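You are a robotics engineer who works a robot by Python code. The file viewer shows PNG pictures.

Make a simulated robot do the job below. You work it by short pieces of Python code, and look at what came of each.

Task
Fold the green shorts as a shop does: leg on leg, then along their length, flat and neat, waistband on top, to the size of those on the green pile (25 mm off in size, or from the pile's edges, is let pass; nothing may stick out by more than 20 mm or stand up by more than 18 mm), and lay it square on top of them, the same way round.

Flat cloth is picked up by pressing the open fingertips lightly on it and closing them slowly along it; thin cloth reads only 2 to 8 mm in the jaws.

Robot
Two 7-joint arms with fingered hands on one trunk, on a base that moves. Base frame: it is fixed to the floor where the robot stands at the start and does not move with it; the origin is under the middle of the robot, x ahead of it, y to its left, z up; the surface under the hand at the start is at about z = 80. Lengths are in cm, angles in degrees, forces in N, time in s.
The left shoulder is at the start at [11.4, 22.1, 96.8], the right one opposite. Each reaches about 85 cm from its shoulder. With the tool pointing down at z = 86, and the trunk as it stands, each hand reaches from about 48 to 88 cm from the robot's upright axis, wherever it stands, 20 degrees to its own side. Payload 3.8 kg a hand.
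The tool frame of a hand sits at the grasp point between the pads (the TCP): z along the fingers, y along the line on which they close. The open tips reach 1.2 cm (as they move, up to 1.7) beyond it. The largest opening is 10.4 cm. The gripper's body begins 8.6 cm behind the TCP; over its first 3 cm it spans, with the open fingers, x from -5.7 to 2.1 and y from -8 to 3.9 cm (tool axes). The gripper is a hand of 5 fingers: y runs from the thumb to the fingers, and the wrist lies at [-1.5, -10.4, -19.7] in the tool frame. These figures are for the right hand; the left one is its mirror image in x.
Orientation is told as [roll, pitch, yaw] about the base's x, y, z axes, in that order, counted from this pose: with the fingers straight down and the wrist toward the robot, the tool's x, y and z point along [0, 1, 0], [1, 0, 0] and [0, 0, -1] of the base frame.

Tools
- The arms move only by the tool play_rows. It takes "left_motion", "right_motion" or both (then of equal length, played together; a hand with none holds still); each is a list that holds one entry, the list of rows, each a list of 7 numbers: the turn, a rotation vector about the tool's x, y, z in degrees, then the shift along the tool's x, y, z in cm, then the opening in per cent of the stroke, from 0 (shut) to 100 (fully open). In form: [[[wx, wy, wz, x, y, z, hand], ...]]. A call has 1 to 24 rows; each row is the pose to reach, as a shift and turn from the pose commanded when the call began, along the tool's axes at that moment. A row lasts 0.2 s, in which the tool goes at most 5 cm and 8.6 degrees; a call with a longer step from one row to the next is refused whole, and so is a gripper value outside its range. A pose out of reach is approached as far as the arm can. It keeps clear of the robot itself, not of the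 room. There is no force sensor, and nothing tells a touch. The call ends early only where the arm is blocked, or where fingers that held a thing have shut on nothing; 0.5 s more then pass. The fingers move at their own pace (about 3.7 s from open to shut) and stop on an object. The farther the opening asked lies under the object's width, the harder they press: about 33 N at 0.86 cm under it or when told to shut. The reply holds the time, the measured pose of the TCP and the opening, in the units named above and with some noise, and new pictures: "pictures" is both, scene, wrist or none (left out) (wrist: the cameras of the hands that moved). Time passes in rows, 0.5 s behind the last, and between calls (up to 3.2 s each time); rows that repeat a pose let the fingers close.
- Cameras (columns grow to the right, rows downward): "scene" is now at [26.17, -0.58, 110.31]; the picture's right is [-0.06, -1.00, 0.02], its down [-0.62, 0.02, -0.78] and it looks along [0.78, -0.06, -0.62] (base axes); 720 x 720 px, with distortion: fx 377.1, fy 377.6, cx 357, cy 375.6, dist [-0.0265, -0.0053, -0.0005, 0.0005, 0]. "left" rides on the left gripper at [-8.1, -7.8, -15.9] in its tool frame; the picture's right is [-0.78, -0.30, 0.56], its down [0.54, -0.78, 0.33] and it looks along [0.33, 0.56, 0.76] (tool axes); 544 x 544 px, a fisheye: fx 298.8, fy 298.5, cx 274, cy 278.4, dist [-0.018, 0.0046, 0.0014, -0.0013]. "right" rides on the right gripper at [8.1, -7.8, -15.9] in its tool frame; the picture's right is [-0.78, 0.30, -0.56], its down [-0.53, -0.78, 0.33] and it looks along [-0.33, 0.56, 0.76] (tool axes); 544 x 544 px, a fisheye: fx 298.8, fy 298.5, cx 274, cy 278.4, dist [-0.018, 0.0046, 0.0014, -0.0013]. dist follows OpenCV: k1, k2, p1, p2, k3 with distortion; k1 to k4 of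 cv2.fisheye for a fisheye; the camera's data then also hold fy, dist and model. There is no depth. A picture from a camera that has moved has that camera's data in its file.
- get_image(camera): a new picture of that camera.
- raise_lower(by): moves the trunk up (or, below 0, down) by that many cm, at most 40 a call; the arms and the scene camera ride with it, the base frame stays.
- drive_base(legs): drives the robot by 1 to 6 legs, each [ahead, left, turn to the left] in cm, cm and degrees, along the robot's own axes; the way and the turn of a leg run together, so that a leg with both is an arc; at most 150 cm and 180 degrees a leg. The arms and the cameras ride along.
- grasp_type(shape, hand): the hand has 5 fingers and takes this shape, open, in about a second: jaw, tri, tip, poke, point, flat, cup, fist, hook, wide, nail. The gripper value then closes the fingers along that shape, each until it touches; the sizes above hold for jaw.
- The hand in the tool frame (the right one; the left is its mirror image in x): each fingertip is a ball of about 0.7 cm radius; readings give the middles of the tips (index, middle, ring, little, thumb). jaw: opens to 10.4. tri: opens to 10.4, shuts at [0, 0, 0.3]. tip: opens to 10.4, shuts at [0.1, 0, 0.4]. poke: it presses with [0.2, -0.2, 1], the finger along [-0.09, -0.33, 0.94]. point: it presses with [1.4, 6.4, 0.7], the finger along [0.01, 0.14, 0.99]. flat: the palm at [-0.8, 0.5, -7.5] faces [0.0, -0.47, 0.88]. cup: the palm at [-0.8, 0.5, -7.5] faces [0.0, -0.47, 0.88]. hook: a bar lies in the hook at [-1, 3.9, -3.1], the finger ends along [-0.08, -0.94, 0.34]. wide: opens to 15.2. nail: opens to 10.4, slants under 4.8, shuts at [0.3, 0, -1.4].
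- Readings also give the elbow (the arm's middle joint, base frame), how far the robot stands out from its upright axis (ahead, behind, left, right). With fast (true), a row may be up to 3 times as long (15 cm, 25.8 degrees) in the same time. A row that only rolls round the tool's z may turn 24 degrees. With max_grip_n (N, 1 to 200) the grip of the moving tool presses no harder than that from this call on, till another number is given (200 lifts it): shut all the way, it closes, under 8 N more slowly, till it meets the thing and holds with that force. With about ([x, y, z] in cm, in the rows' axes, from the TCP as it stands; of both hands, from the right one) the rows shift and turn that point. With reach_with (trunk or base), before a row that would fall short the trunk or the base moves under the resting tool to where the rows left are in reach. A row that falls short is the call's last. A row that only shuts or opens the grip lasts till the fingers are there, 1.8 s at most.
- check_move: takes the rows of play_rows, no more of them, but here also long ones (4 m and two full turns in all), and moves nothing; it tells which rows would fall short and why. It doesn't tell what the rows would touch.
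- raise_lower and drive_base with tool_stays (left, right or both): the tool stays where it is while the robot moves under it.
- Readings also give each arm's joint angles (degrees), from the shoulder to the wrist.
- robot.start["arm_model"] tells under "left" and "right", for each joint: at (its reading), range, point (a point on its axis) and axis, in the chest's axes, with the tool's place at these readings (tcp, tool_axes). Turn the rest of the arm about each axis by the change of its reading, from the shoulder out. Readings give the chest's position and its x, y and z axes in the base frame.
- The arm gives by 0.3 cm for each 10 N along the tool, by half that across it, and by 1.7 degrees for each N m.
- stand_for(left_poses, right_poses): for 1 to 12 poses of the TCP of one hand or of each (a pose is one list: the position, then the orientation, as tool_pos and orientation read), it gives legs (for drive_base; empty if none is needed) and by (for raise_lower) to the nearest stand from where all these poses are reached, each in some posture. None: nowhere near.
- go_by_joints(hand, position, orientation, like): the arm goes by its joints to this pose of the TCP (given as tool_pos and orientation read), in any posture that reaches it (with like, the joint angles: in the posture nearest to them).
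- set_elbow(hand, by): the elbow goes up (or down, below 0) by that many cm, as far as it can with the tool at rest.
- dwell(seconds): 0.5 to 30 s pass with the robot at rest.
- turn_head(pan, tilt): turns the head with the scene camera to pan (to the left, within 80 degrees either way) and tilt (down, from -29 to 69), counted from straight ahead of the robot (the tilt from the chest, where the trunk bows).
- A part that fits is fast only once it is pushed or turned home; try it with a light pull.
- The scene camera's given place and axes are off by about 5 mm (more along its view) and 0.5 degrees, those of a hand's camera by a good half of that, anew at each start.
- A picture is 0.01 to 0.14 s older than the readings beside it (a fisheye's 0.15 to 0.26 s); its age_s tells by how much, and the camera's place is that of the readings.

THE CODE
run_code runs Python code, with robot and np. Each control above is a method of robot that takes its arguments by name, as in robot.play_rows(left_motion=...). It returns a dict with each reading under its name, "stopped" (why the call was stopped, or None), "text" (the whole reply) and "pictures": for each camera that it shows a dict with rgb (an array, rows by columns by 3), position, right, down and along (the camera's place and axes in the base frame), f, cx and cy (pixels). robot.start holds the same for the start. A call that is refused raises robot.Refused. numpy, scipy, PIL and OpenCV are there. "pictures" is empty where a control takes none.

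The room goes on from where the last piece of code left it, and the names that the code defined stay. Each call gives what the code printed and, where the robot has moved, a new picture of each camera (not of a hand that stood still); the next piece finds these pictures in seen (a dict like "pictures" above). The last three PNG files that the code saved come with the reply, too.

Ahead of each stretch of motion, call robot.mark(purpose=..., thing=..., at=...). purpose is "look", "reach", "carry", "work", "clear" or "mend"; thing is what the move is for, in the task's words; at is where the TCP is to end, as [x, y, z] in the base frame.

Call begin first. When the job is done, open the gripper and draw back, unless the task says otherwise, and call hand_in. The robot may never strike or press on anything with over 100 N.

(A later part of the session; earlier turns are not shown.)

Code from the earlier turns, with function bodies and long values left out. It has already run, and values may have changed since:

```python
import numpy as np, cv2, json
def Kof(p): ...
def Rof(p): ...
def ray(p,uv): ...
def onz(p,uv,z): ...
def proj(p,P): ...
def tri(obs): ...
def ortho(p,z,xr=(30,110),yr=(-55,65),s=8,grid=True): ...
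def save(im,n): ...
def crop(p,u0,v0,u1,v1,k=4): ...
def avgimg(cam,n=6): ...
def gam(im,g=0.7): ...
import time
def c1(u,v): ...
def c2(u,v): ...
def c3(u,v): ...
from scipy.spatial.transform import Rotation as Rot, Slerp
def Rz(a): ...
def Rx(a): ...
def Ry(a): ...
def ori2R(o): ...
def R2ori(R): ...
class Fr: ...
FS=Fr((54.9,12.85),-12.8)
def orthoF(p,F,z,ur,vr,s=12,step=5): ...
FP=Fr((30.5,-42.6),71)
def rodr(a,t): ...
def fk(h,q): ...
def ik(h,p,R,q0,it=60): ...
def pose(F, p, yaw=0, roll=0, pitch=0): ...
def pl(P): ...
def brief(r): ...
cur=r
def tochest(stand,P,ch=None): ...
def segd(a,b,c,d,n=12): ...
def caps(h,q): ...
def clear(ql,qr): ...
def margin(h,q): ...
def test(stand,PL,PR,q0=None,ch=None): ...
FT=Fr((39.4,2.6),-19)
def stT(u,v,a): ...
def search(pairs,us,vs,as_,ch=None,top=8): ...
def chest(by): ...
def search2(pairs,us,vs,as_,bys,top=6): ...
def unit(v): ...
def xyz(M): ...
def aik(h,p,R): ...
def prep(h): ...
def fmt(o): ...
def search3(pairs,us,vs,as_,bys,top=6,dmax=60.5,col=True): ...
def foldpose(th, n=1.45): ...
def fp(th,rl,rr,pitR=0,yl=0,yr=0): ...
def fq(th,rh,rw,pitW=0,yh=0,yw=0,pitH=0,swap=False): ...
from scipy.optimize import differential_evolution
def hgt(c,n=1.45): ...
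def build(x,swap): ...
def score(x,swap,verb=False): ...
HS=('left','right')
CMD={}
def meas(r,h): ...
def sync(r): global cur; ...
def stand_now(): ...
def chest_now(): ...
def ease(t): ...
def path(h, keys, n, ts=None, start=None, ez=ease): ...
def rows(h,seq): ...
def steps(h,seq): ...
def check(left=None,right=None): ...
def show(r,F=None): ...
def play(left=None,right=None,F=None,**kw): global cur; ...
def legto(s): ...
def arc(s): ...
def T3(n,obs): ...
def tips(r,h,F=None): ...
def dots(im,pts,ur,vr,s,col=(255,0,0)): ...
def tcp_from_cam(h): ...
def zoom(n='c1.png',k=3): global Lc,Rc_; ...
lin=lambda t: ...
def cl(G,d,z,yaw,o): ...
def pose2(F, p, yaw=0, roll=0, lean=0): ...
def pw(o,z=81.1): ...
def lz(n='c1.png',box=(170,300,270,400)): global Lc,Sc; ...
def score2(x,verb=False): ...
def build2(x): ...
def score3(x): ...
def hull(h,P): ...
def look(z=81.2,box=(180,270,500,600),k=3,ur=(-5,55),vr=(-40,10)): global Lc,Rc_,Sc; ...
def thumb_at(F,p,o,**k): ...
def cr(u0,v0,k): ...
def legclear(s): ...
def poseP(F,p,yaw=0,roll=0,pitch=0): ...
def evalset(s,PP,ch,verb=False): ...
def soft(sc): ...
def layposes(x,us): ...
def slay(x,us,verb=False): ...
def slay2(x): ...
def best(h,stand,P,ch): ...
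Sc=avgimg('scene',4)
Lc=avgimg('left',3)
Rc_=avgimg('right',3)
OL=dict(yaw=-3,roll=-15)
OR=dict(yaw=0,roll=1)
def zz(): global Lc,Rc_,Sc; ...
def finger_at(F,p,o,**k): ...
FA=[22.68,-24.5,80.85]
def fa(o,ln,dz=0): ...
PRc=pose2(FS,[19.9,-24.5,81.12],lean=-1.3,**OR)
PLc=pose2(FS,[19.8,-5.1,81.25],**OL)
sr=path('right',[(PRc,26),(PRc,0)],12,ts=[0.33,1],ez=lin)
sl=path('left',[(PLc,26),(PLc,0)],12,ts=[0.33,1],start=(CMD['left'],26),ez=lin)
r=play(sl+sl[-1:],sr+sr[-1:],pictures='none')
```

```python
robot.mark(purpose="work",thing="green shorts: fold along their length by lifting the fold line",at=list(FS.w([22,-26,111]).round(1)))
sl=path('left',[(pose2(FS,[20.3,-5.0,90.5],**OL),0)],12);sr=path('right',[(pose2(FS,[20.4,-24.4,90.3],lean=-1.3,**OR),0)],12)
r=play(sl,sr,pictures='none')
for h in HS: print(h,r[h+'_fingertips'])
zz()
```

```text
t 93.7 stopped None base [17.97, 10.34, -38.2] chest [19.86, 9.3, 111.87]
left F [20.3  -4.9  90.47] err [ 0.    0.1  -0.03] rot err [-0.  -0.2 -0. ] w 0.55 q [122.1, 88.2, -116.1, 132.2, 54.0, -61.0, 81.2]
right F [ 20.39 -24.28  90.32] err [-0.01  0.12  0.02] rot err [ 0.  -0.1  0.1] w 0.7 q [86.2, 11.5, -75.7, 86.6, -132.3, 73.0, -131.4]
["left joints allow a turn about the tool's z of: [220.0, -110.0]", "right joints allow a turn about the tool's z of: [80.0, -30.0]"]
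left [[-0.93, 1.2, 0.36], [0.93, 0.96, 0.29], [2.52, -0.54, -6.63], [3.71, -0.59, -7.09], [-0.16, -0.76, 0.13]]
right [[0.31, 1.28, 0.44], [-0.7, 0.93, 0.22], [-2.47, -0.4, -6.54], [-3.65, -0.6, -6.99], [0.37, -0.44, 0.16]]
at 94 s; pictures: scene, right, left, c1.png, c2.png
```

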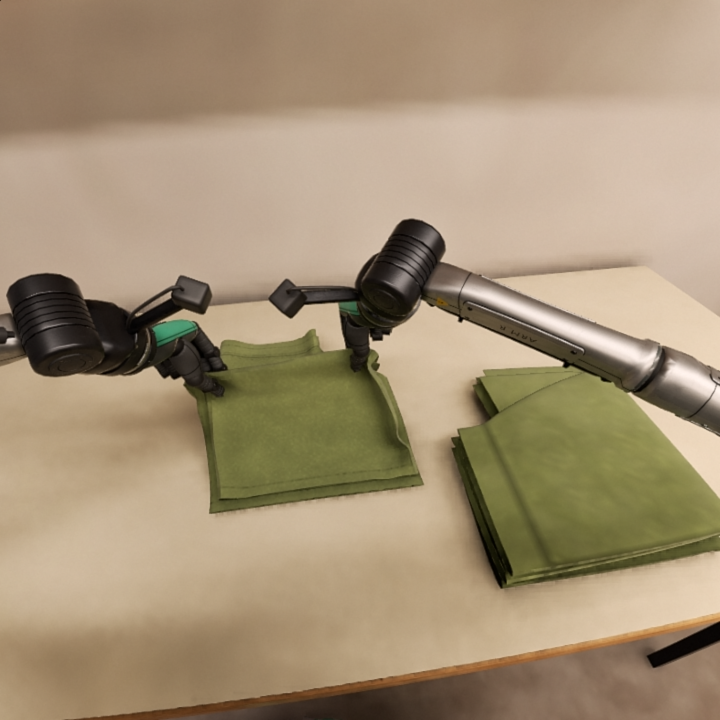

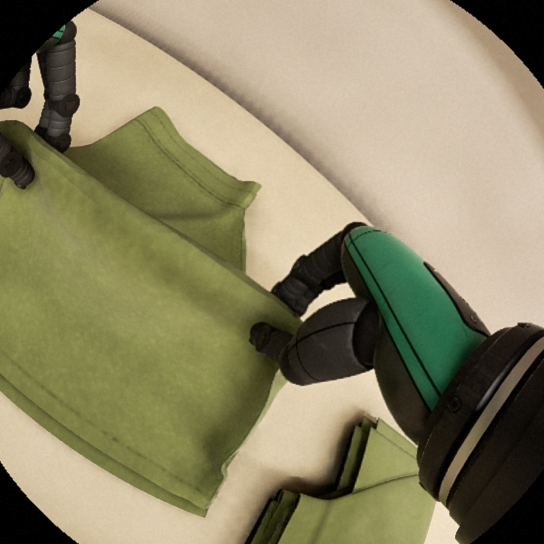

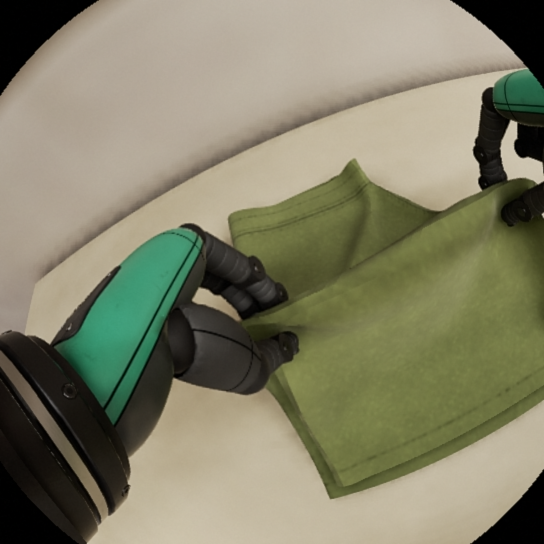

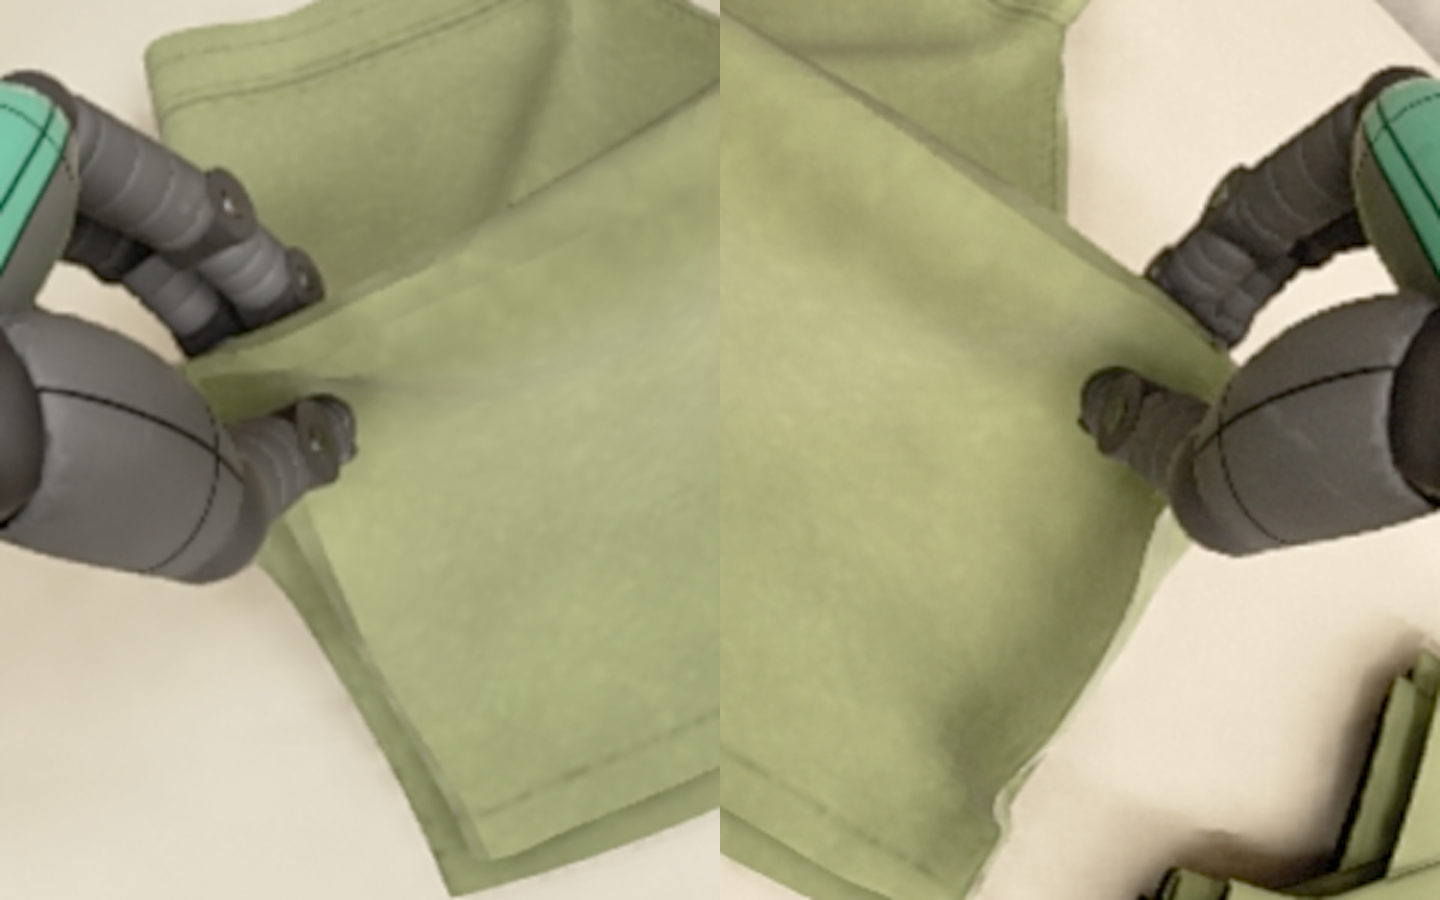

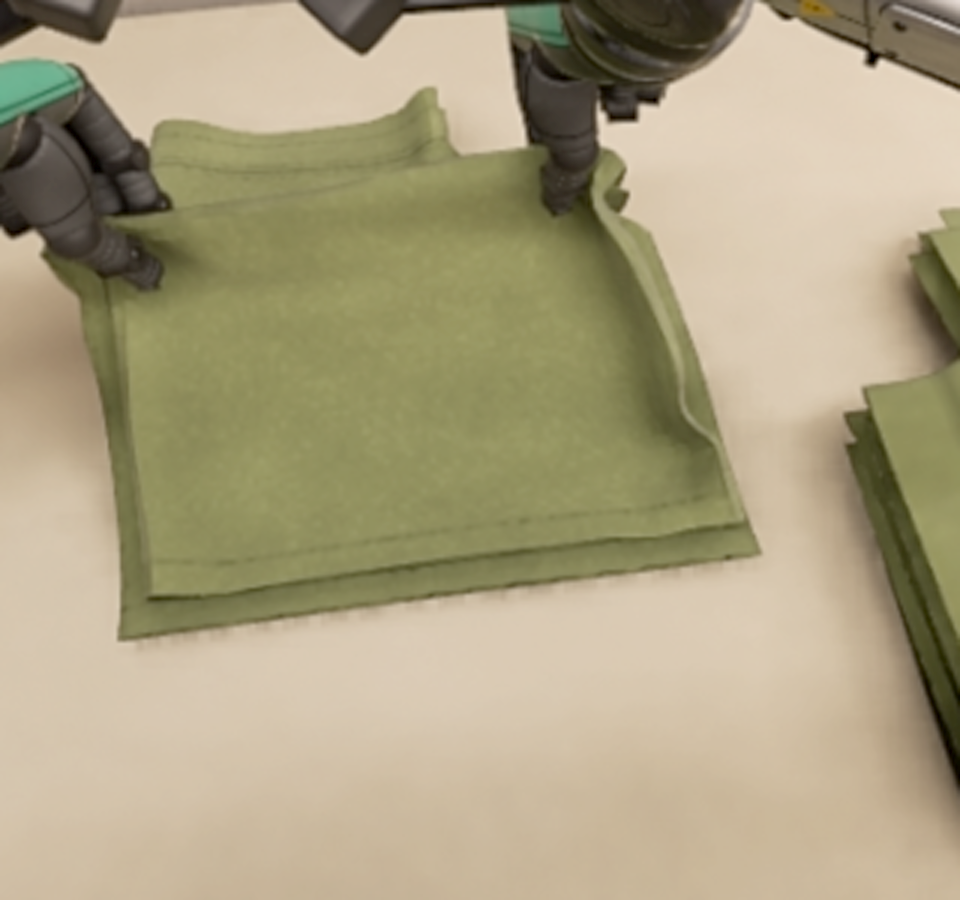

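```python
r=robot.raise_lower(by=9);sync(r);show(r);print(r['chest axes'],chest_now()[0],np.degrees(np.arcsin(chest_now()[1][0,2])))
```

```text
t 95.5 stopped None base [17.97, 10.34, -38.2] chest [17.62, 11.07, 121.17]
left F [20.35 -4.98 99.38] err [0. 0. 0.] rot err [0. 0. 0.] w 0.55 q [65.1, 82.6, -64.7, 126.1, 52.7, -62.4, 78.5]
right F [ 20.47 -24.24  99.15] err [0. 0. 0.] rot err [0. 0. 0.] w 0.7 q [92.3, 10.4, -90.7, 78.6, -119.9, 60.9, -129.1]
[[0.7837, -0.6157, -0.0814], [0.6178, 0.7864, -0.0003], [0.0642, -0.05, 0.9967]] [ -0.72648804   0.35723259 121.17      ] 4.667457543772719
at 95 s; pictures: scene, right, left
```

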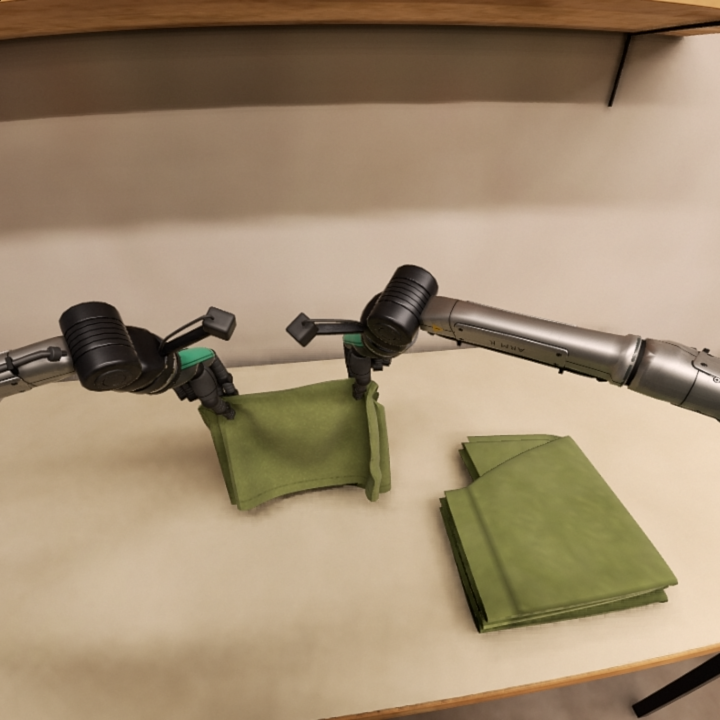

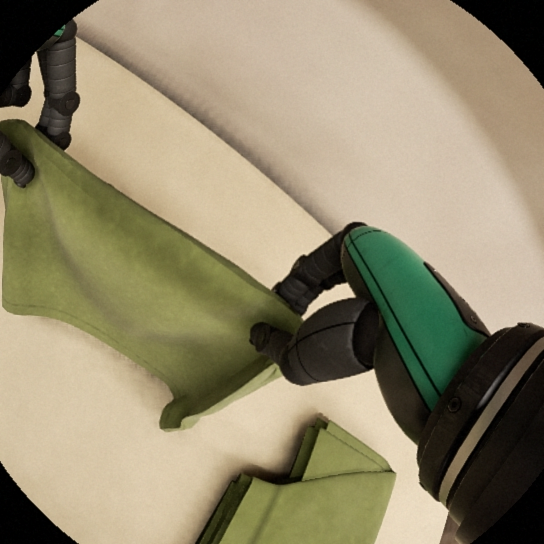

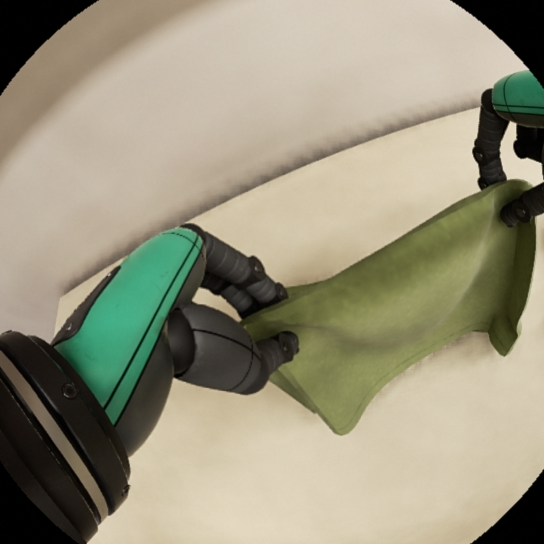

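```python
Sc=avgimg('scene',4);Lc=avgimg('left',3);Rc_=avgimg('right',3)
def onU(p,uv,u):
    d=ray(p,uv)@FT.R;o=FT.l(p['position']);return o+d*((u-o[0])/d[:,0])[:,None]
print('back edge',FT.l(onz(Sc,[(100,378),(480,348)],80)).round(1))
print('shelf',onU(Sc,[(0,38),(360,22),(630,35),(610,105)],78).round(1), 'top ray at u=50',onU(Sc,[(360,0)],50).round(1))
save(gam(crop(Sc,170,350,420,540,4)),'c1.png')
save(np.hstack([gam(crop(Lc,400,160,544,380,4),0.6),gam(crop(Rc_,140,260,320,480,4),0.6)]),'c2.png')
```

```text
back edge [[ 73.   54.8  80. ]
 [ 72.1 -44.8  80. ]]
shelf [[ 78.   48.1 147.2]
 [ 78.  -13.3 147.2]
 [ 78.  -66.4 146.4]
 [ 78.  -66.2 134.7]] top ray at u=50 [[ 50.   -9.6 145.5]]
at 97 s; pictures: c1.png, c2.png
```

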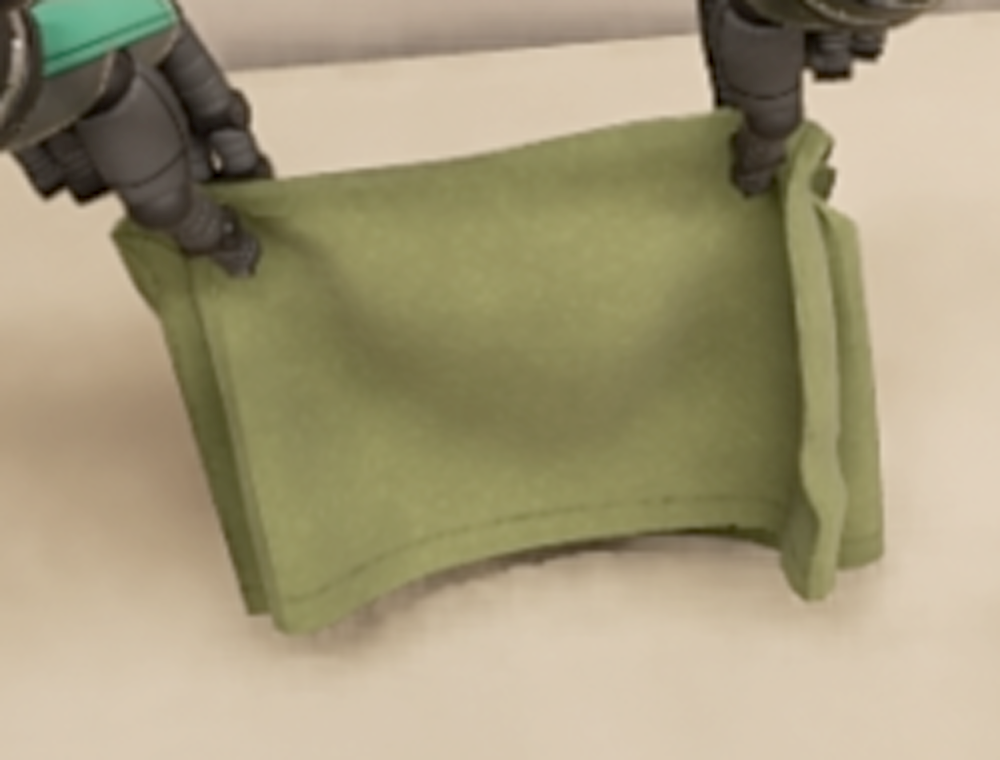

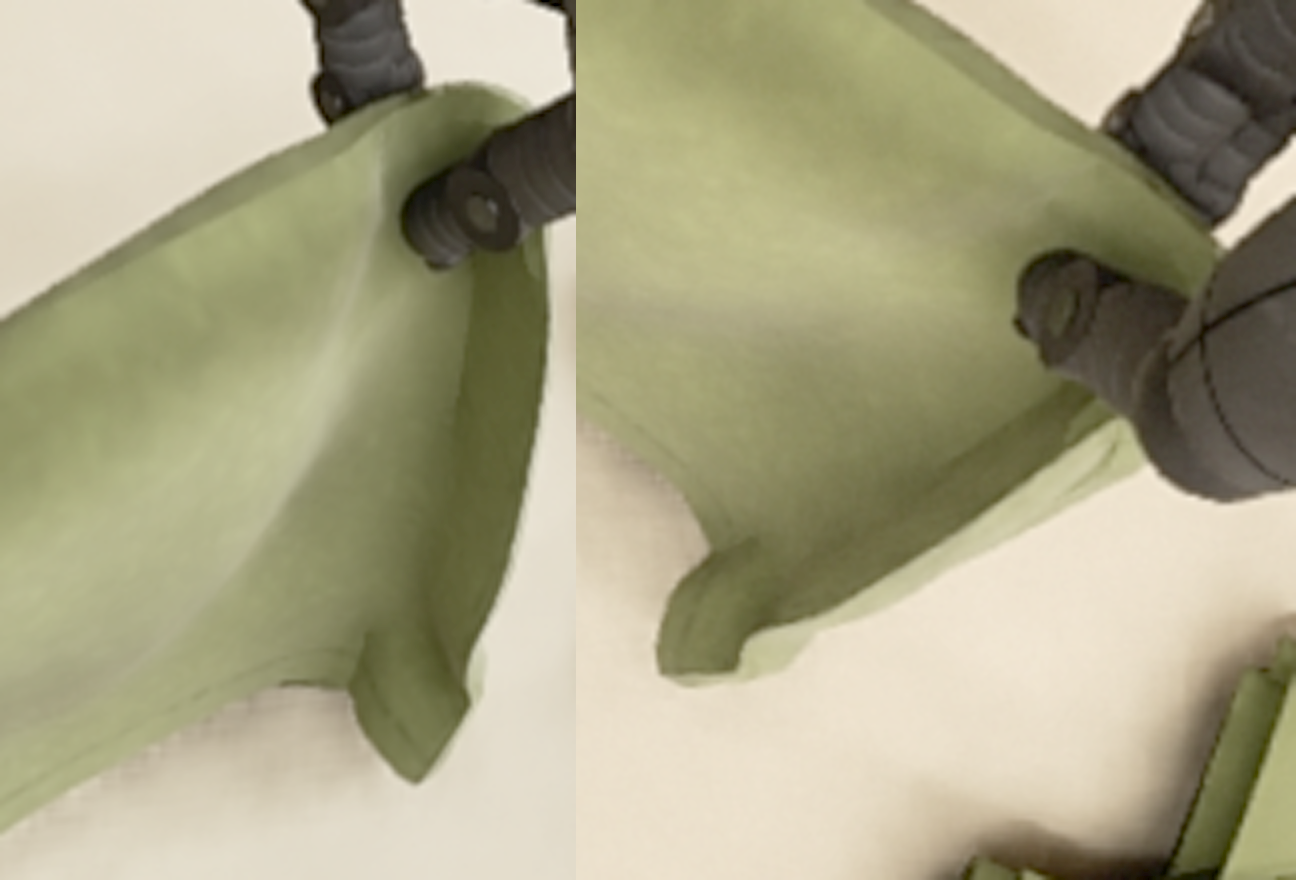

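```python
CHN=chest_now();VL,VR=-4.4,-24.2
def layposes(x,us):
    u,v,a,yl,rl,yr,rr,p0,p1,yl0,rl0,rr0,yr0=x;PP=[]
    for uu,z,dv in us:
        k=min(uu/30,1);f=lambda e,s:e+(s-e)*k
        PP.append((poseP(FP,[uu,VL+dv,z],yaw=f(yl,yl0),roll=f(rl,rl0),pitch=f(p1,p0)),poseP(FP,[uu,VR+dv,z],yaw=f(yr,yr0),roll=f(rr,rr0),pitch=f(p1,p0))))
    return stT(u,v,a),PP,CHN
US=[(32,107,-4.5),(19,95,-2.5),(2.5,87,0)]
def slay2(x):
    m=-slay(x,US)
    return -min(m,11)*2+0.3*abs(x[3]+3)+0.3*abs(x[5])+0.2*(x[8]+30)+0.2*(abs(x[4]+15)+abs(x[6]-1))+0.1*(abs(x[9]+3)+abs(x[10]+15)+abs(x[11]-1))+0.25*abs(x[12]-10)+0.03*abs(x[7])
t0=time.time();SOL=[]
BD=[(-38,-21),(-85,-45),(20,80),(-30,0),(-30,-5),(-20,10),(-22,5),(-45,0),(-30,-8),(-35,5),(-28,0),(-22,10),(-20,15)]
for sd in (1,2):
    o=differential_evolution(slay2,BD,maxiter=100,popsize=7,seed=sd,polish=False);SOL.append(o.x);print(-slay(o.x,US),o.x.round(1));slay(o.x,US,True);print(time.time()-t0)
```

```text
10.928982177789274 [-28.  -63.4  55.1  -3.3 -27.7  -0.1 -20.9 -20.5  -8.8  -3.  -23.9 -21.9
  -9.5]
left 53.2 right 56.1  27/2  15/6 2.1 19 [ 92.   4. -89.  74.  25. -82. 109.] [ 109.   35. -118.   62. -108.   20. -156.]
left 49.5 right 47.8  22/2  20/6 2.4 17 [ 81.  -0. -97.  86.  19. -92. 128.] [  86.   61.  -97.   91. -138.   26. -151.]
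left 49.0 right 40.6  12/2  13/6 3.0 7 [  50.  -10.  -91.   87.   -9. -102.  126.] [  77.   85. -100.  110. -142.   19. -158.]
leg 3.0298288341756248
53.18811321258545
10.960171366667835 [-28.  -63.8  55.   -3.8 -27.5  -0.4 -21.  -25.3  -8.6  -2.9 -22.3 -21.8
  -9.1]
left 53.5 right 55.8  26/2  16/7 1.8 19 [ 91.   3. -90.  73.  20. -83. 109.] [  98.   39. -100.   64. -122.   22. -155.]
left 49.9 right 47.9  21/6  19/6 2.2 17 [ 81.  -1. -98.  85.  16. -93. 126.] [  79.   61.  -89.   91. -142.   24. -150.]
left 49.0 right 40.8  13/2  13/6 3.0 7 [  50.  -10.  -90.   87.  -10. -102.  125.] [  77.   84. -101.  109. -144.   19. -156.]
leg 2.7729379263825464
105.00108575820923
at 97 s; pictures: none, as the robot has not moved
```

```python
SL=stT(-28.5,-63.4,55)
def relto(P,s_from,s_to):
    Q=Rz(s_to[2]-s_from[2]);return (Q@(P[0]-[s_from[0],s_from[1],0])+[s_to[0],s_to[1],0],Q@P[1])
def LP(u,z,dv,yl,rl,yr,rr,p): return (poseP(FP,[u,VL+dv,z],yaw=yl,roll=rl,pitch=p),poseP(FP,[u,VR+dv,z],yaw=yr,roll=rr,pitch=p))
C0=LP(33,112.3,-4.5,-3,-22,-8,-18,-24)
evalset(SL,[C0],CHN,True)
sN=stand_now();CL,CR=[relto(P,SL,sN) for P in C0];print(FT.l(CL[0]),FT.l(CR[0]))
def mid(A,B,t,z): 
    p=A[0]+(B[0]-A[0])*t;p[2]=z;return (p,Slerp([0,1],Rot.from_matrix([A[1],B[1]]))(t).as_matrix())
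sl=path('left',[(mid(CMD['left'],CL,0.12,108.5),0),(mid(CMD['left'],CL,0.5,112),0),(CL,0)],22,ts=[0.33,0.62,1])
sr=path('right',[(mid(CMD['right'],CR,0.12,108.5),0),(mid(CMD['right'],CR,0.5,112),0),(CR,0)],22,ts=[0.33,0.62,1])
print([round(float(np.linalg.norm(a[0]-b[0])),1) for a,b in zip(sl,sr)])
check(sl,sr)
```

```text
left 54.4 right 57.6  24/2  -8/7 1.5 17 [100.   2. -91.  69.  30. -82. 106.] [ 106.   35. -105.   56.  -90.   25. -181.]
leg 3.4617348910372527
[ 37.96344022 -27.88577422 112.3       ] [ 43.35458911 -46.93769049 112.3       ]
[19.3, 19.3, 19.3, 19.3, 19.3, 19.3, 19.3, 19.3, 19.3, 19.3, 19.4, 19.4, 19.5, 19.5, 19.6, 19.6, 19.6, 19.7, 19.7, 19.7, 19.8, 19.8]
steps {'left': (np.float64(3.8), 2.4), 'right': (np.float64(3.8), 2.7)}
right hand would fall short: row 22 (row 22: joint 7 at its end (1 is at the shoulder); short by 1.2 cm and 1.0 degrees; another posture of the arm reaches the last pose; with reach_with the robot looks for a place from which the rows are in reach)
left fingertips at the last pose, as now bent (base frame): [[67.1, -37.2, 112.7], [67.4, -35.4, 112.1], [63.9, -31.2, 116.9], [64.0, -29.9, 116.9], [65.4, -36.3, 112.0]]
right fingertips at the last pose, as now bent (base frame): [[66.3, -56.0, 112.8], [65.5, -56.9, 113.1], [61.4, -55.9, 118.8], [60.7, -56.9, 119.3], [64.7, -55.5, 112.3]]
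model m/d/e 17/2/19 17/2/19 17/2/18 17/2/18 18/2/18 18/2/18 18/2/18 19/1/18 20/1/19 22/1/20 25/1/20 28/1/19 25/1/19 22/1/19 19/1/19 15/1/19 12/1/19 8/1/19 3/1/19 3/1/18 3/1/18 3/1/18
at 97 s; pictures: scene
```

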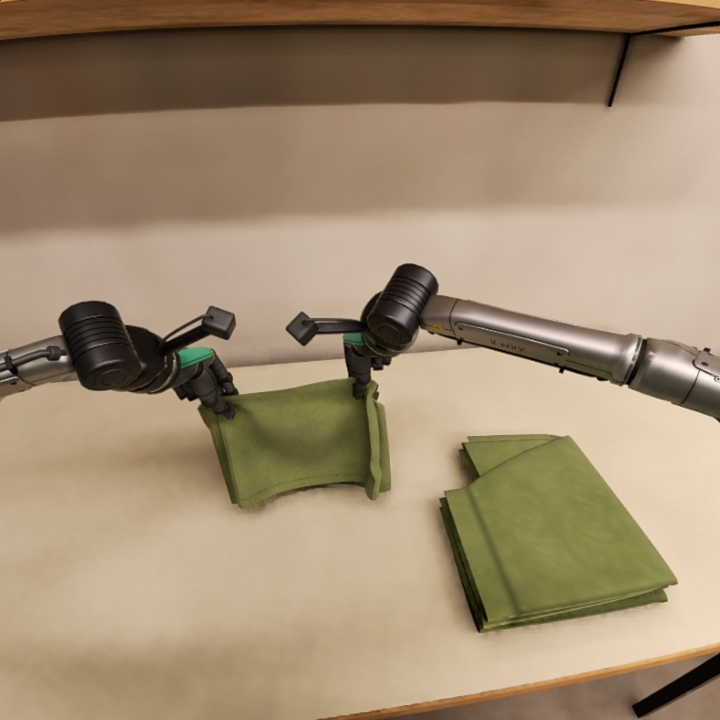

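```python
def two(x,verb=False):
    s1=stT(*x[0:3]);s2=stT(*x[3:6]);um=x[6]
    o0=x[7:12];om=x[12:17];oe=x[17:22]
    zm=np.interp(um,[2.5,19,32],[87,95,107]);dm=np.interp(um,[2.5,19,32],[0,-2.5,-4.5])
    A=LP(33,110,-4.5,*o0);M=LP(um,zm,dm,*om);E=LP(2.5,87,0,*oe)
    sm=stT(*((x[0:3]+x[3:6])/2))
    sc=evalset(s1,[A,M],CHN,verb)+evalset(s2,[M,E],CHN,verb)+[5*legclear(sm)]
    pen=0
    for o,w in((o0,0.3),(om,0.5),(oe,1)): pen+=w*(0.3*abs(o[0]+3)+0.2*abs(o[1]+15)+0.3*abs(o[2]-3)+0.2*abs(o[3]-1))
    pen+=0.25*(oe[4]+30)+0.03*abs(om[4]-oe[4])+0.03*abs(o0[4]-om[4])+0.06*np.linalg.norm((x[0:3]-x[3:6])*[1,1,0.5])
    return -soft(sc),pen
def stwo(x):
    m,pen=two(x);return -min(m,13)*2+pen
from scipy.optimize import minimize
ob=[(-30,5),(-30,-5),(-20,10),(-22,5),(-35,0)]
BD=[(-34,-21),(-65,-25),(10,70),(-38,-21),(-105,-55),(25,85),(8,24)]+ob*3
t0=time.time()
def anneal(f,x,bd,n,seed=0,sig=0.08):
    rg=np.random.default_rng(seed);lo,hi=np.array(bd).T;fx=f(x)
    for i in range(n):
        s=sig*(1-0.85*i/n);y=np.clip(x+(hi-lo)*s*rg.normal(size=len(x))*(rg.random(len(x))<0.3),lo,hi);fy=f(y)
        if fy<fx+0.15*(1-i/n)*rg.random(): x,fx=y,fy
    return x,fx
SOL=[]
for x0 in ([-24,-50,40,-31,-70,52,18],[-26,-58,45,-31,-88,60,12]):
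    x,fx=anneal(stwo,np.array(x0+[-3,-15,0,-5,-10]+[-5,-20,0,-10,-10]+[-8,-25,0,-15,-10.]),BD,3500);SOL.append(x)
    print(fx,x.round(1));print(two(x,True),time.time()-t0)
```

```text
8.521327522099188 [-22.3 -54.2  64.6 -32.7 -77.1  40.5  13.1  -2.8 -14.3  -4.2 -18.8 -13.7
  -3.2 -18.   -6.6 -18.4 -15.6  -3.  -14.8   2.9  -1.1 -35. ]
left 51.9 right 45.5  16/2  11/7 -0.1 12 [103.  -6. -91.  78.  46. -93. 109.] [ 135.   64. -132.   97. -107.   35. -160.]
left 47.9 right 33.2   5/6   7/7 0.7 3 [  41.  -17.  -85.   90.  -23. -109.  101.] [ -54.   65.   40.  127. -141.   29. -165.]
leg 2.209128070122489
left 52.1 right 62.3 left 54.6 right 60.8  15/2   4/5 2.6 10 [ 40.  -7. -66.  69. -44. -98. 102.] [  63.   -8.   64.   36. -160.   72.   78.]
leg 1.1320966317245915
(np.float64(-0.6923921501521217), np.float64(7.136543221794945)) 23.811464548110962
15.560463549321254 [-25.2 -55.1  36.5 -35.5 -83.4  57.7  11.7  -5.6 -13.6   2.1 -19.1  -1.6
  -3.1 -22.1   6.6 -22.  -14.6  -3.7 -24.6   3.4  -3.5 -35. ]
left 46.3 right 62.3 left 43.7 right 44.8  11/6   2/6 2.3 1 [  16.  -10.  -56.  102.  -55. -104.   91.] [ 110.   51. -132.   99. -128.    8. -162.]
leg 4.666156497835232
left 61.1 right 62.3 left 59.7 right 60.1   2/2   3/5 2.9 10 [ 58. -20. -89.  44. -24. -76. 120.] [  63.    2.   73.   42. -161.   72.   77.]
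leg 3.2099475747211628
(np.float64(-2.7853108696382467), np.float64(9.98984181004476)) 43.0643675327301
at 97 s; pictures: none, as the robot has not moved
```

```python
def best(h,stand,P,ch):
    o=aik(h,*tochest(stand,P,ch))
    if o is None: return -99,None,None
    q,mg,d=o;q=q.copy();mg=mg.copy()
    if h=='right':
        q[:,4]=np.where(q[:,4]>40,q[:,4]-360,q[:,4]);mg[:,4]=q[:,4]+164
        s=q[:,4]+q[:,6];q[:,6]-=360*np.round((s+270)/360);mg[:,6]=np.minimum(q[:,6]+172,-60-q[:,6])
        mg[:,2]=np.minimum(mg[:,2],-q[:,2]+10)
    else:
        q[:,6]=np.where(q[:,6]<-120,q[:,6]+360,q[:,6]);mg[:,6]=172-q[:,6]
    mg[:,5]=np.minimum(mg[:,5],np.abs(q[:,5])-5)
    mm=mg.min(1);k=np.argmax(mm)
    return (mm[k] if d<60.3 else min(mm[k],5*(62.3-d))),q[k],int(np.argmin(mg[k]))
KP=[(33,110,-4.5),(20,96,-2.5),(11,90,-1.2),(2.5,87,0)]
def opts(h,endw):
    L_=[]
    for yw in (-25,-15,-5,5):
        for rl in ((-30,-22,-14) if h=='left' else (-20,-10,0)):
            for pt in (0,-10,-20,-30):
                c=0.3*abs(yw-(-3 if h=='left' else 3))+0.2*abs(rl-(-15 if h=='left' else 1))+endw*(pt+30)*0.12
                L_.append((c,yw,rl,pt))
    return sorted(L_)
def mincost(h,s,kp,endw,mm=11):
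    for c,yw,rl,pt in opts(h,endw):
        P=poseP(FP,[kp[0],(VL if h=='left' else VR)+kp[2],kp[1]],yaw=yw,roll=rl,pitch=pt)
        if best(h,s,P,CHN)[0]>=mm: return c,(yw,rl,pt)
    return 99,None
t0=time.time();MAP={}
for v in range(-35,-106,-5):
    for a in range(20,81,10):
        u=-22.
        while legclear(stT(u,v,a))<3: u-=0.5
        s=stT(u,v,a)
        MAP[(u,v,a)]=[[mincost(h,s,kp,i==3) for h in HS] for i,kp in enumerate(KP)]
print(time.time()-t0)
for rng_ in ([0],[0,1],[1,2,3],[2,3],[3],[0,1,2,3]):
    L_=sorted((sum(m[i][0][0]+m[i][1][0] for i in rng_),k) for k,m in MAP.items())[:4]
    print('stages',rng_)
    for c,k in L_: print('  ',round(c,1),k,[[MAP[k][i][j][1] for j in (0,1)] for i in rng_])
```

```text
4.1612019538879395
stages [0]
   5.4 (-22.0, -50, 60) [[(-5, -14, -30), (-5, -10, -30)]]
   5.6 (-23.0, -55, 60) [[(-5, -14, -30), (5, -20, -30)]]
   7.4 (-26.0, -60, 50) [[(-5, -14, -30), (-5, -20, -30)]]
   7.4 (-26.0, -60, 60) [[(-5, -14, -30), (-5, -20, -30)]]
stages [0, 1]
   11.0 (-23.0, -55, 60) [[(-5, -14, -30), (5, -20, -30)], [(-5, -14, -10), (-5, -10, -20)]]
   12.8 (-22.0, -55, 50) [[(-5, -14, -30), (-5, -20, -30)], [(-5, -14, -30), (-5, -10, -20)]]
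   13.8 (-22.0, -50, 60) [[(-5, -14, -30), (-5, -10, -30)], [(-5, -14, 0), (-15, -10, 0)]]
   14.8 (-26.0, -60, 50) [[(-5, -14, -30), (-5, -20, -30)], [(-5, -14, -30), (-5, -20, -30)]]
stages [1, 2, 3]
   25.6 (-22.0, -55, 40) [[(-5, -14, -30), (-5, -20, -30)], [(-5, -14, 0), (5, -20, -10)], [(-5, -30, -30), (-5, -20, -10)]]
   27.4 (-26.0, -60, 50) [[(-5, -14, -30), (-5, -20, -30)], [(-5, -14, -10), (-5, -20, -20)], [(-5, -30, -30), (-5, -20, -10)]]
   28.6 (-24.5, -55, 30) [[(-5, -14, -30), (-5, -20, -20)], [(-5, -14, 0), (-5, -20, -10)], [(-5, -30, -30), (-5, -20, 0)]]
   28.6 (-22.0, -55, 50) [[(-5, -14, -30), (-5, -10, -20)], [(-5, -14, 0), (-5, -20, -20)], [(-5, -30, -30), (-25, 0, 0)]]
stages [2, 3]
   18.2 (-22.0, -55, 40) [[(-5, -14, 0), (5, -20, -10)], [(-5, -30, -30), (-5, -20, -10)]]
   20.0 (-28.0, -60, 40) [[(-5, -14, -20), (-5, -20, -10)], [(-5, -30, -30), (-5, -20, -10)]]
   20.0 (-26.0, -60, 50) [[(-5, -14, -10), (-5, -20, -20)], [(-5, -30, -30), (-5, -20, -10)]]
   20.8 (-30.5, -65, 50) [[(-5, -14, -20), (-5, -20, -10)], [(-5, -14, 0), (-5, -20, -10)]]
stages [3]
   8.6 (-29.0, -95, 60) [[(-5, -14, -30), (-5, -20, -20)]]
   8.6 (-24.5, -95, 50) [[(-5, -14, -30), (-5, -20, -20)]]
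   8.6 (-22.0, -100, 60) [[(-5, -14, -30), (-5, -20, -20)]]
   9.8 (-22.0, -105, 70) [[(-5, -22, -30), (-5, -20, -20)]]
stages [0, 1, 2, 3]
   33.0 (-22.0, -55, 40) [[(-5, -14, -30), (-5, -20, -30)], [(-5, -14, -30), (-5, -20, -30)], [(-5, -14, 0), (5, -20, -10)], [(-5, -30, -30), (-5, -20, -10)]]
   34.8 (-26.0, -60, 50) [[(-5, -14, -30), (-5, -20, -30)], [(-5, -14, -30), (-5, -20, -30)], [(-5, -14, -10), (-5, -20, -20)], [(-5, -30, -30), (-5, -20, -10)]]
   36.0 (-22.0, -55, 50) [[(-5, -14, -30), (-5, -20, -30)], [(-5, -14, -30), (-5, -10, -20)], [(-5, -14, 0), (-5, -20, -20)], [(-5, -30, -30), (-25, 0, 0)]]
   39.0 (-24.5, -55, 30) [[(-5, -14, -30), (-15, -20, -30)], [(-5, -14, -30), (-5, -20, -20)], [(-5, -14, 0), (-5, -20, -10)], [(-5, -30, -30), (-5, -20, 0)]]
at 97 s; pictures: none, as the robot has not moved
```

```python
def LQ(kp,o): return (poseP(FP,[kp[0],VL+kp[2],kp[1]],yaw=o[0],roll=o[1],pitch=o[2]),poseP(FP,[kp[0],VR+kp[2],kp[1]],yaw=o[3],roll=o[4],pitch=o[5]))
def kcost(o,s,kp,endw,ref=None,verb=False):
    PL,PR=LQ(kp,o);l=best('left',s,PL,CHN);r_=best('right',s,PR,CHN)
    if l[1] is None or r_[1] is None: return 200
    d,e=clear(l[1],r_[1]);m=min(l[0],r_[0],6*(d+0.7),3*e)
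    c=0.3*abs(o[0]+3)+0.2*abs(o[1]+15)+0.3*abs(o[3]-3)+0.2*abs(o[4]-1)+endw*0.12*(o[2]+o[5]+60)+0.06*abs(o[2]-o[5])
    if ref is not None: c+=0.06*np.abs(o-ref).sum()
    if verb: print('  ',kp,o.round(),fmt(l),fmt(r_),'d',round(d,1),'e',round(e),'c',round(c,1),r_[1].round())
    return c-2*min(m,14)
KP=[(33,112,-4.5),(27,103,-3.8),(20,96,-2.5),(11,90,-1.2),(2.5,87,0)]
OB=[(-25,5),(-30,-5),(-35,0),(-20,10),(-22,5),(-35,0)];RES={}
t0=time.time()
for k in ((-22.5,-54,42),(-24,-57,47),(-26.5,-60,50),(-29,-63,50)):
    s=stT(*k);ref=None;out=[];print(k,round(legclear(s),1))
    for i in (4,3,2,1,0):
        o=differential_evolution(kcost,OB,args=(s,KP[i],i==4,ref),maxiter=25,popsize=8,seed=1,polish=False).x;kcost(o,s,KP[i],i==4,ref,True);ref=o;out.append(o)
    RES[k]=out[::-1]
print(time.time()-t0)
```

```text
(-22.5, -54, 42) 4.3
   (2.5, 87, 0) [-17. -15.  -0.  -4. -17.  -5.]  11/2  12/7 d 1.6 e 7 c 16.9 [ 109.   79. -134.  118. -136.   21. -160.]
   (11, 90, -1.2) [-11. -18.  -3.  -0. -18.  -5.]  14/6  14/7 d 1.7 e 10 c 9.1 [ 112.   61. -133.  109. -127.   21. -158.]
   (20, 96, -2.5) [ -3. -15.  -1.   0. -19. -12.]  21/6  14/6 d 1.8 e 15 c 6.9 [ 112.   49. -126.  100. -121.   19. -156.]
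   (27, 103, -3.8) [ -4. -15.  -8.  -0. -20. -20.]  28/3  14/6 d 2.1 e 13 c 7.4 [ 109.   44. -116.   91. -119.   19. -157.]
   (33, 112, -4.5) [ -3. -15. -12.  -2. -21. -29.]  28/6  14/6 d 2.9 e 14 c 7.8 [ 109.   37. -107.   82. -116.   20. -157.]
(-24, -57, 47) 3.4
   (2.5, 87, 0) [-21. -17.  -0.  -5. -17.  -9.]  14/2  14/6 d 2.7 e 7 c 18.5 [  84.   84. -109.  117. -142.   20. -156.]
   (11, 90, -1.2) [ -3. -16.  -0.   3. -20.  -8.]  19/7  14/7 d 1.7 e 13 c 6.9 [ 111.   65. -132.  108. -132.   20. -158.]
   (20, 96, -2.5) [ -3. -16.  -0.   2. -22. -11.]  28/6  15/6 d 2.2 e 15 c 5.9 [ 114.   50. -129.   97. -122.   20. -156.]
   (27, 103, -3.8) [ -3. -15.  -7.  -0. -22. -18.]  31/2  14/6 d 2.1 e 14 c 7.2 [ 114.   43. -123.   87. -116.   19. -156.]
   (33, 112, -4.5) [ -3. -15. -12.  -3. -21. -29.]  32/6  14/6 d 3.1 e 14 c 8.4 [ 107.   40. -105.   78. -117.   20. -157.]
(-26.5, -60, 50) 3.5
   (2.5, 87, 0) [ -3. -27.  -0.  -5. -18.  -8.]  13/2  14/6 d 3.3 e 9 c 15.2 [  95.   82. -119.  112. -138.   19. -157.]
   (11, 90, -1.2) [ -4. -19.  -0.  -1. -19.  -8.]  20/2  14/6 d 1.9 e 15 c 7.3 [ 108.   64. -129.  102. -129.   19. -157.]
   (20, 96, -2.5) [ -3. -17.  -0.  -1. -20. -15.]  27/2  13/6 d 2.8 e 17 c 7.4 [ 105.   54. -119.   91. -125.   19. -155.]
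   (27, 103, -3.8) [ -3. -16.  -3.  -5. -21. -17.]  30/2  14/6 d 2.4 e 17 c 8.3 [ 112.   41. -123.   79. -111.   19. -157.]
   (33, 112, -4.5) [ -3. -15. -15.  -6. -22. -30.]  29/2  14/7 d 2.5 e 16 c 9.7 [ 104.   38. -102.   70. -118.   20. -157.]
(-29, -63, 50) 3.5
   (2.5, 87, 0) [ -6. -20.  -2.  -2. -22.  -5.]  13/2  14/6 d 1.8 e 11 c 14.4 [ 108.   71. -133.  105. -139.   19. -154.]
   (11, 90, -1.2) [ -4. -18.  -3.  -1. -22.  -8.]  20/2  13/6 d 1.7 e 16 c 7.4 [ 104.   58. -125.   94. -129.   19. -157.]
   (20, 96, -2.5) [ -4. -16.  -4.  -4. -22. -14.]  25/2  14/6 d 1.8 e 19 c 8.3 [ 102.   47. -117.   81. -121.   19. -158.]
   (27, 103, -3.8) [ -3. -15.  -7. -10. -20. -21.]  27/2  14/6 d 1.9 e 19 c 10.1 [ 101.   39. -109.   69. -117.   19. -156.]
   (33, 112, -4.5) [ -3. -15. -14. -11. -22. -32.]  26/2  14/6 d 2.8 e 18 c 11.1 [  98.   31.  -94.   57. -120.   19. -158.]
53.183635234832764
at 97 s; pictures: none, as the robot has not moved
```

```python
def chk(seqL,seqR):
    t=robot.check_move(left_motion=rows('left',seqL),right_motion=rows('right',seqR))['text']
    return [l for l in t.split('\n') if 'fingertips' not in l]
sN=stand_now()
for k,oo in RES.items():
    s=stT(*k);PP=[[relto(P,s,sN) for P in LQ(kp,o)] for kp,o in zip(KP,oo)]
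    seq={}
    for j,h in enumerate(HS):
        keys=[mid(CMD[h],PP[0][j],0.12,108.5),mid(CMD[h],PP[0][j],0.5,112),PP[0][j]]
        for a,b in zip(PP,PP[1:]):
            for t in (0.25,0.5,0.75,1): keys.append(mid(a[j],b[j],t,a[j][0][2]+(b[j][0][2]-a[j][0][2])*t))
        seq[h]=[(p,R,0) for p,R in keys]
    print(k,chk(seq['left'],seq['right']))
```

```text
(-22.5, -54, 42) ['every row is in reach']
(-24, -57, 47) ['every row is in reach']
(-26.5, -60, 50) ['every row is in reach']
(-29, -63, 50) ['every row is in reach']
at 97 s; pictures: scene
```

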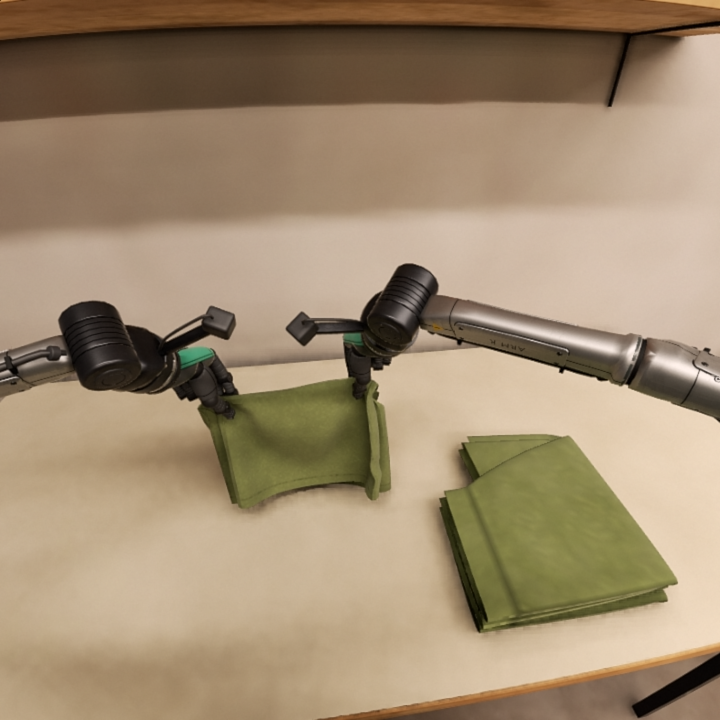

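```python
KS=(-27,-60,50);SL=stT(*KS);OO=RES[(-26.5,-60,50)]
CL,CR=[relto(P,SL,sN) for P in LQ(KP[0],OO[0])]
robot.mark(purpose="carry",thing="folded green shorts to the green pile",at=list(FP.w([2.5,VR,87]).round(1)))
sl=path('left',[(mid(CMD['left'],CL,0.1,108.5),0),(mid(CMD['left'],CL,0.5,112),0),(CL,0)],22,ts=[0.35,0.64,1])
sr=path('right',[(mid(CMD['right'],CR,0.1,108.5),0),(mid(CMD['right'],CR,0.5,112),0),(CR,0)],22,ts=[0.35,0.64,1])
check(sl,sr)
r=play(sl[:10],sr[:10],pictures='none')
Sc=avgimg('scene',4);Lc=avgimg('left',3);Rc_=avgimg('right',3)
save(gam(crop(Sc,170,260,470,540,3)),'c1.png')
```

```text
steps {'left': (np.float64(3.5), 2.1), 'right': (np.float64(3.5), 3.5)}
every row is in reach
left fingertips at the last pose, as now bent (base frame): [[67.7, -31.3, 112.2], [67.6, -29.4, 111.8], [64.6, -26.3, 117.5], [64.4, -25.0, 117.6], [65.8, -30.6, 111.8]]
right fingertips at the last pose, as now bent (base frame): [[68.4, -50.1, 112.6], [67.7, -51.0, 112.9], [63.0, -50.1, 118.1], [62.4, -51.1, 118.7], [66.9, -49.8, 111.9]]
model m/d/e 17/2/19 17/2/19 17/2/18 17/2/18 18/2/18 18/2/18 18/2/18 19/1/18 20/1/18 21/1/19 24/0/20 27/0/20 26/0/19 25/0/19 25/0/19 24/0/19 24/1/18 24/1/18 23/1/18 23/1/17 22/2/17 23/2/17
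t 99.8 stopped None base [17.97, 10.34, -38.1] chest [17.57, 11.09, 121.16]
left F [ 20.43 -11.42 110.08] err [-0.05 -0.01  0.07] rot err [0.  0.2 0. ] w 0.55 q [77.0, 65.6, -57.3, 122.3, 55.5, -86.0, 80.0]
right F [ 21.39 -30.69 110.25] err [-0.11 -0.04  0.24] rot err [-0.2 -0.1 -0.1] w 0.7 q [100.8, 17.9, -85.4, 81.0, -115.2, 64.0, -137.7]
["left joints allow a turn about the tool's z of: [230.0, -110.0]", "right joints allow a turn about the tool's z of: [90.0, -20.0]"]
at 100 s; pictures: scene, right, left, c1.png
```

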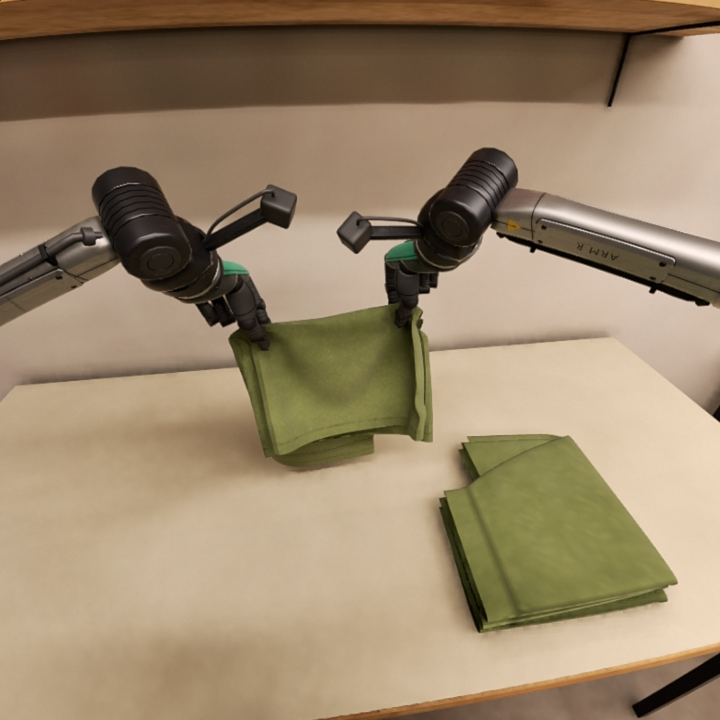

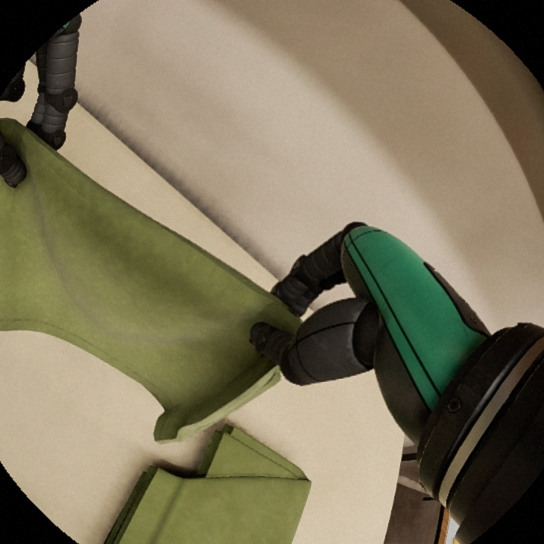

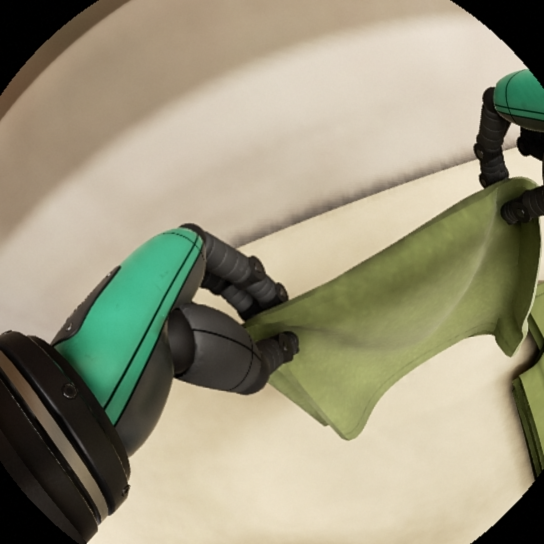

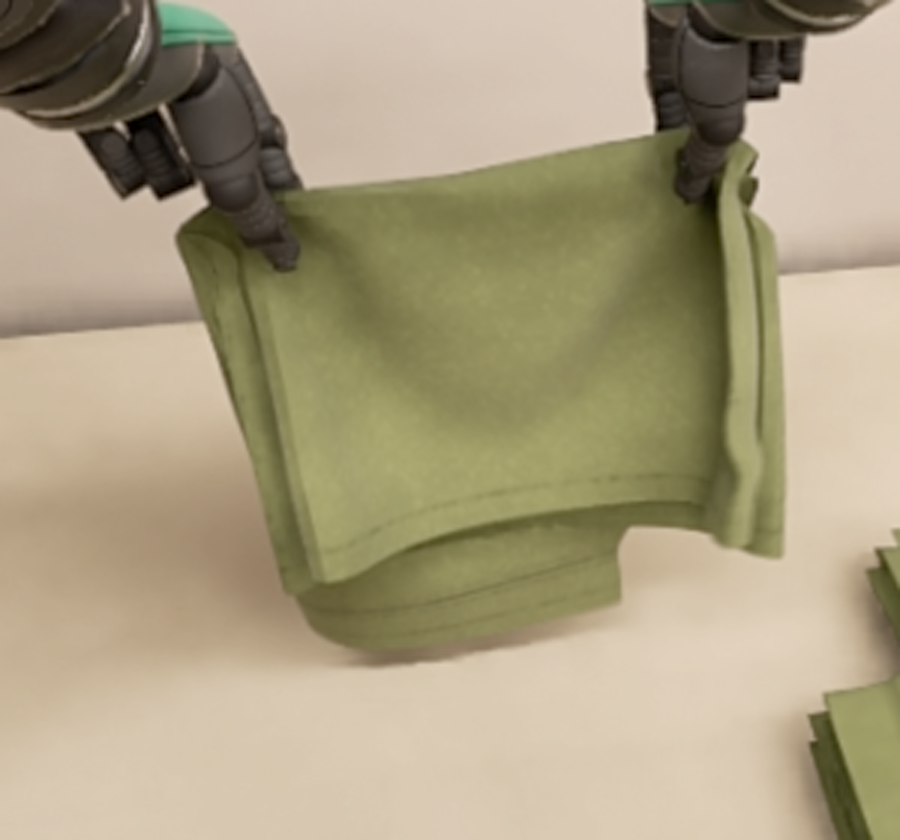

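```python
save(np.hstack([gam(crop(Lc,400,160,544,380,4),0.6),gam(crop(Rc_,130,250,320,470,4),0.6)]),'c2.png')
save(gam(crop(Sc,370,290,450,460,6),0.6),'c3.png')
d=cr(170,260,3)
T3('inner corner upper',[(Sc,d(325,581)),(Lc,(348,438))])
T3('inner corner lower',[(Sc,d(288,592)),(Lc,(325,426))])
T3('kink',[(Sc,d(708,503)),(Lc,(495,335)),(Rc_,(165,411))])
T3('corner',[(Sc,d(735,547)),(Lc,(510,356)),(Rc_,(160,442))])
print(FS.l(CMD['left'][0]),FS.l(CMD['right'][0]))
```

```text
inner corner upper [ 13.35 -11.16  96.76] [0.39, 0.39]
inner corner lower [15.8  -9.05 93.88] [0.3, 0.3]
kink [ 16.16 -30.6   94.65] [0.47, 0.5, 0.47]
corner [ 13.04 -31.08  94.47] [0.61, 0.39, 0.51]
[ 20.4725592  -11.4106485  110.00688234] [ 21.50010474 -30.65375974 110.01213073]
at 100 s; pictures: c2.png, c3.png
```

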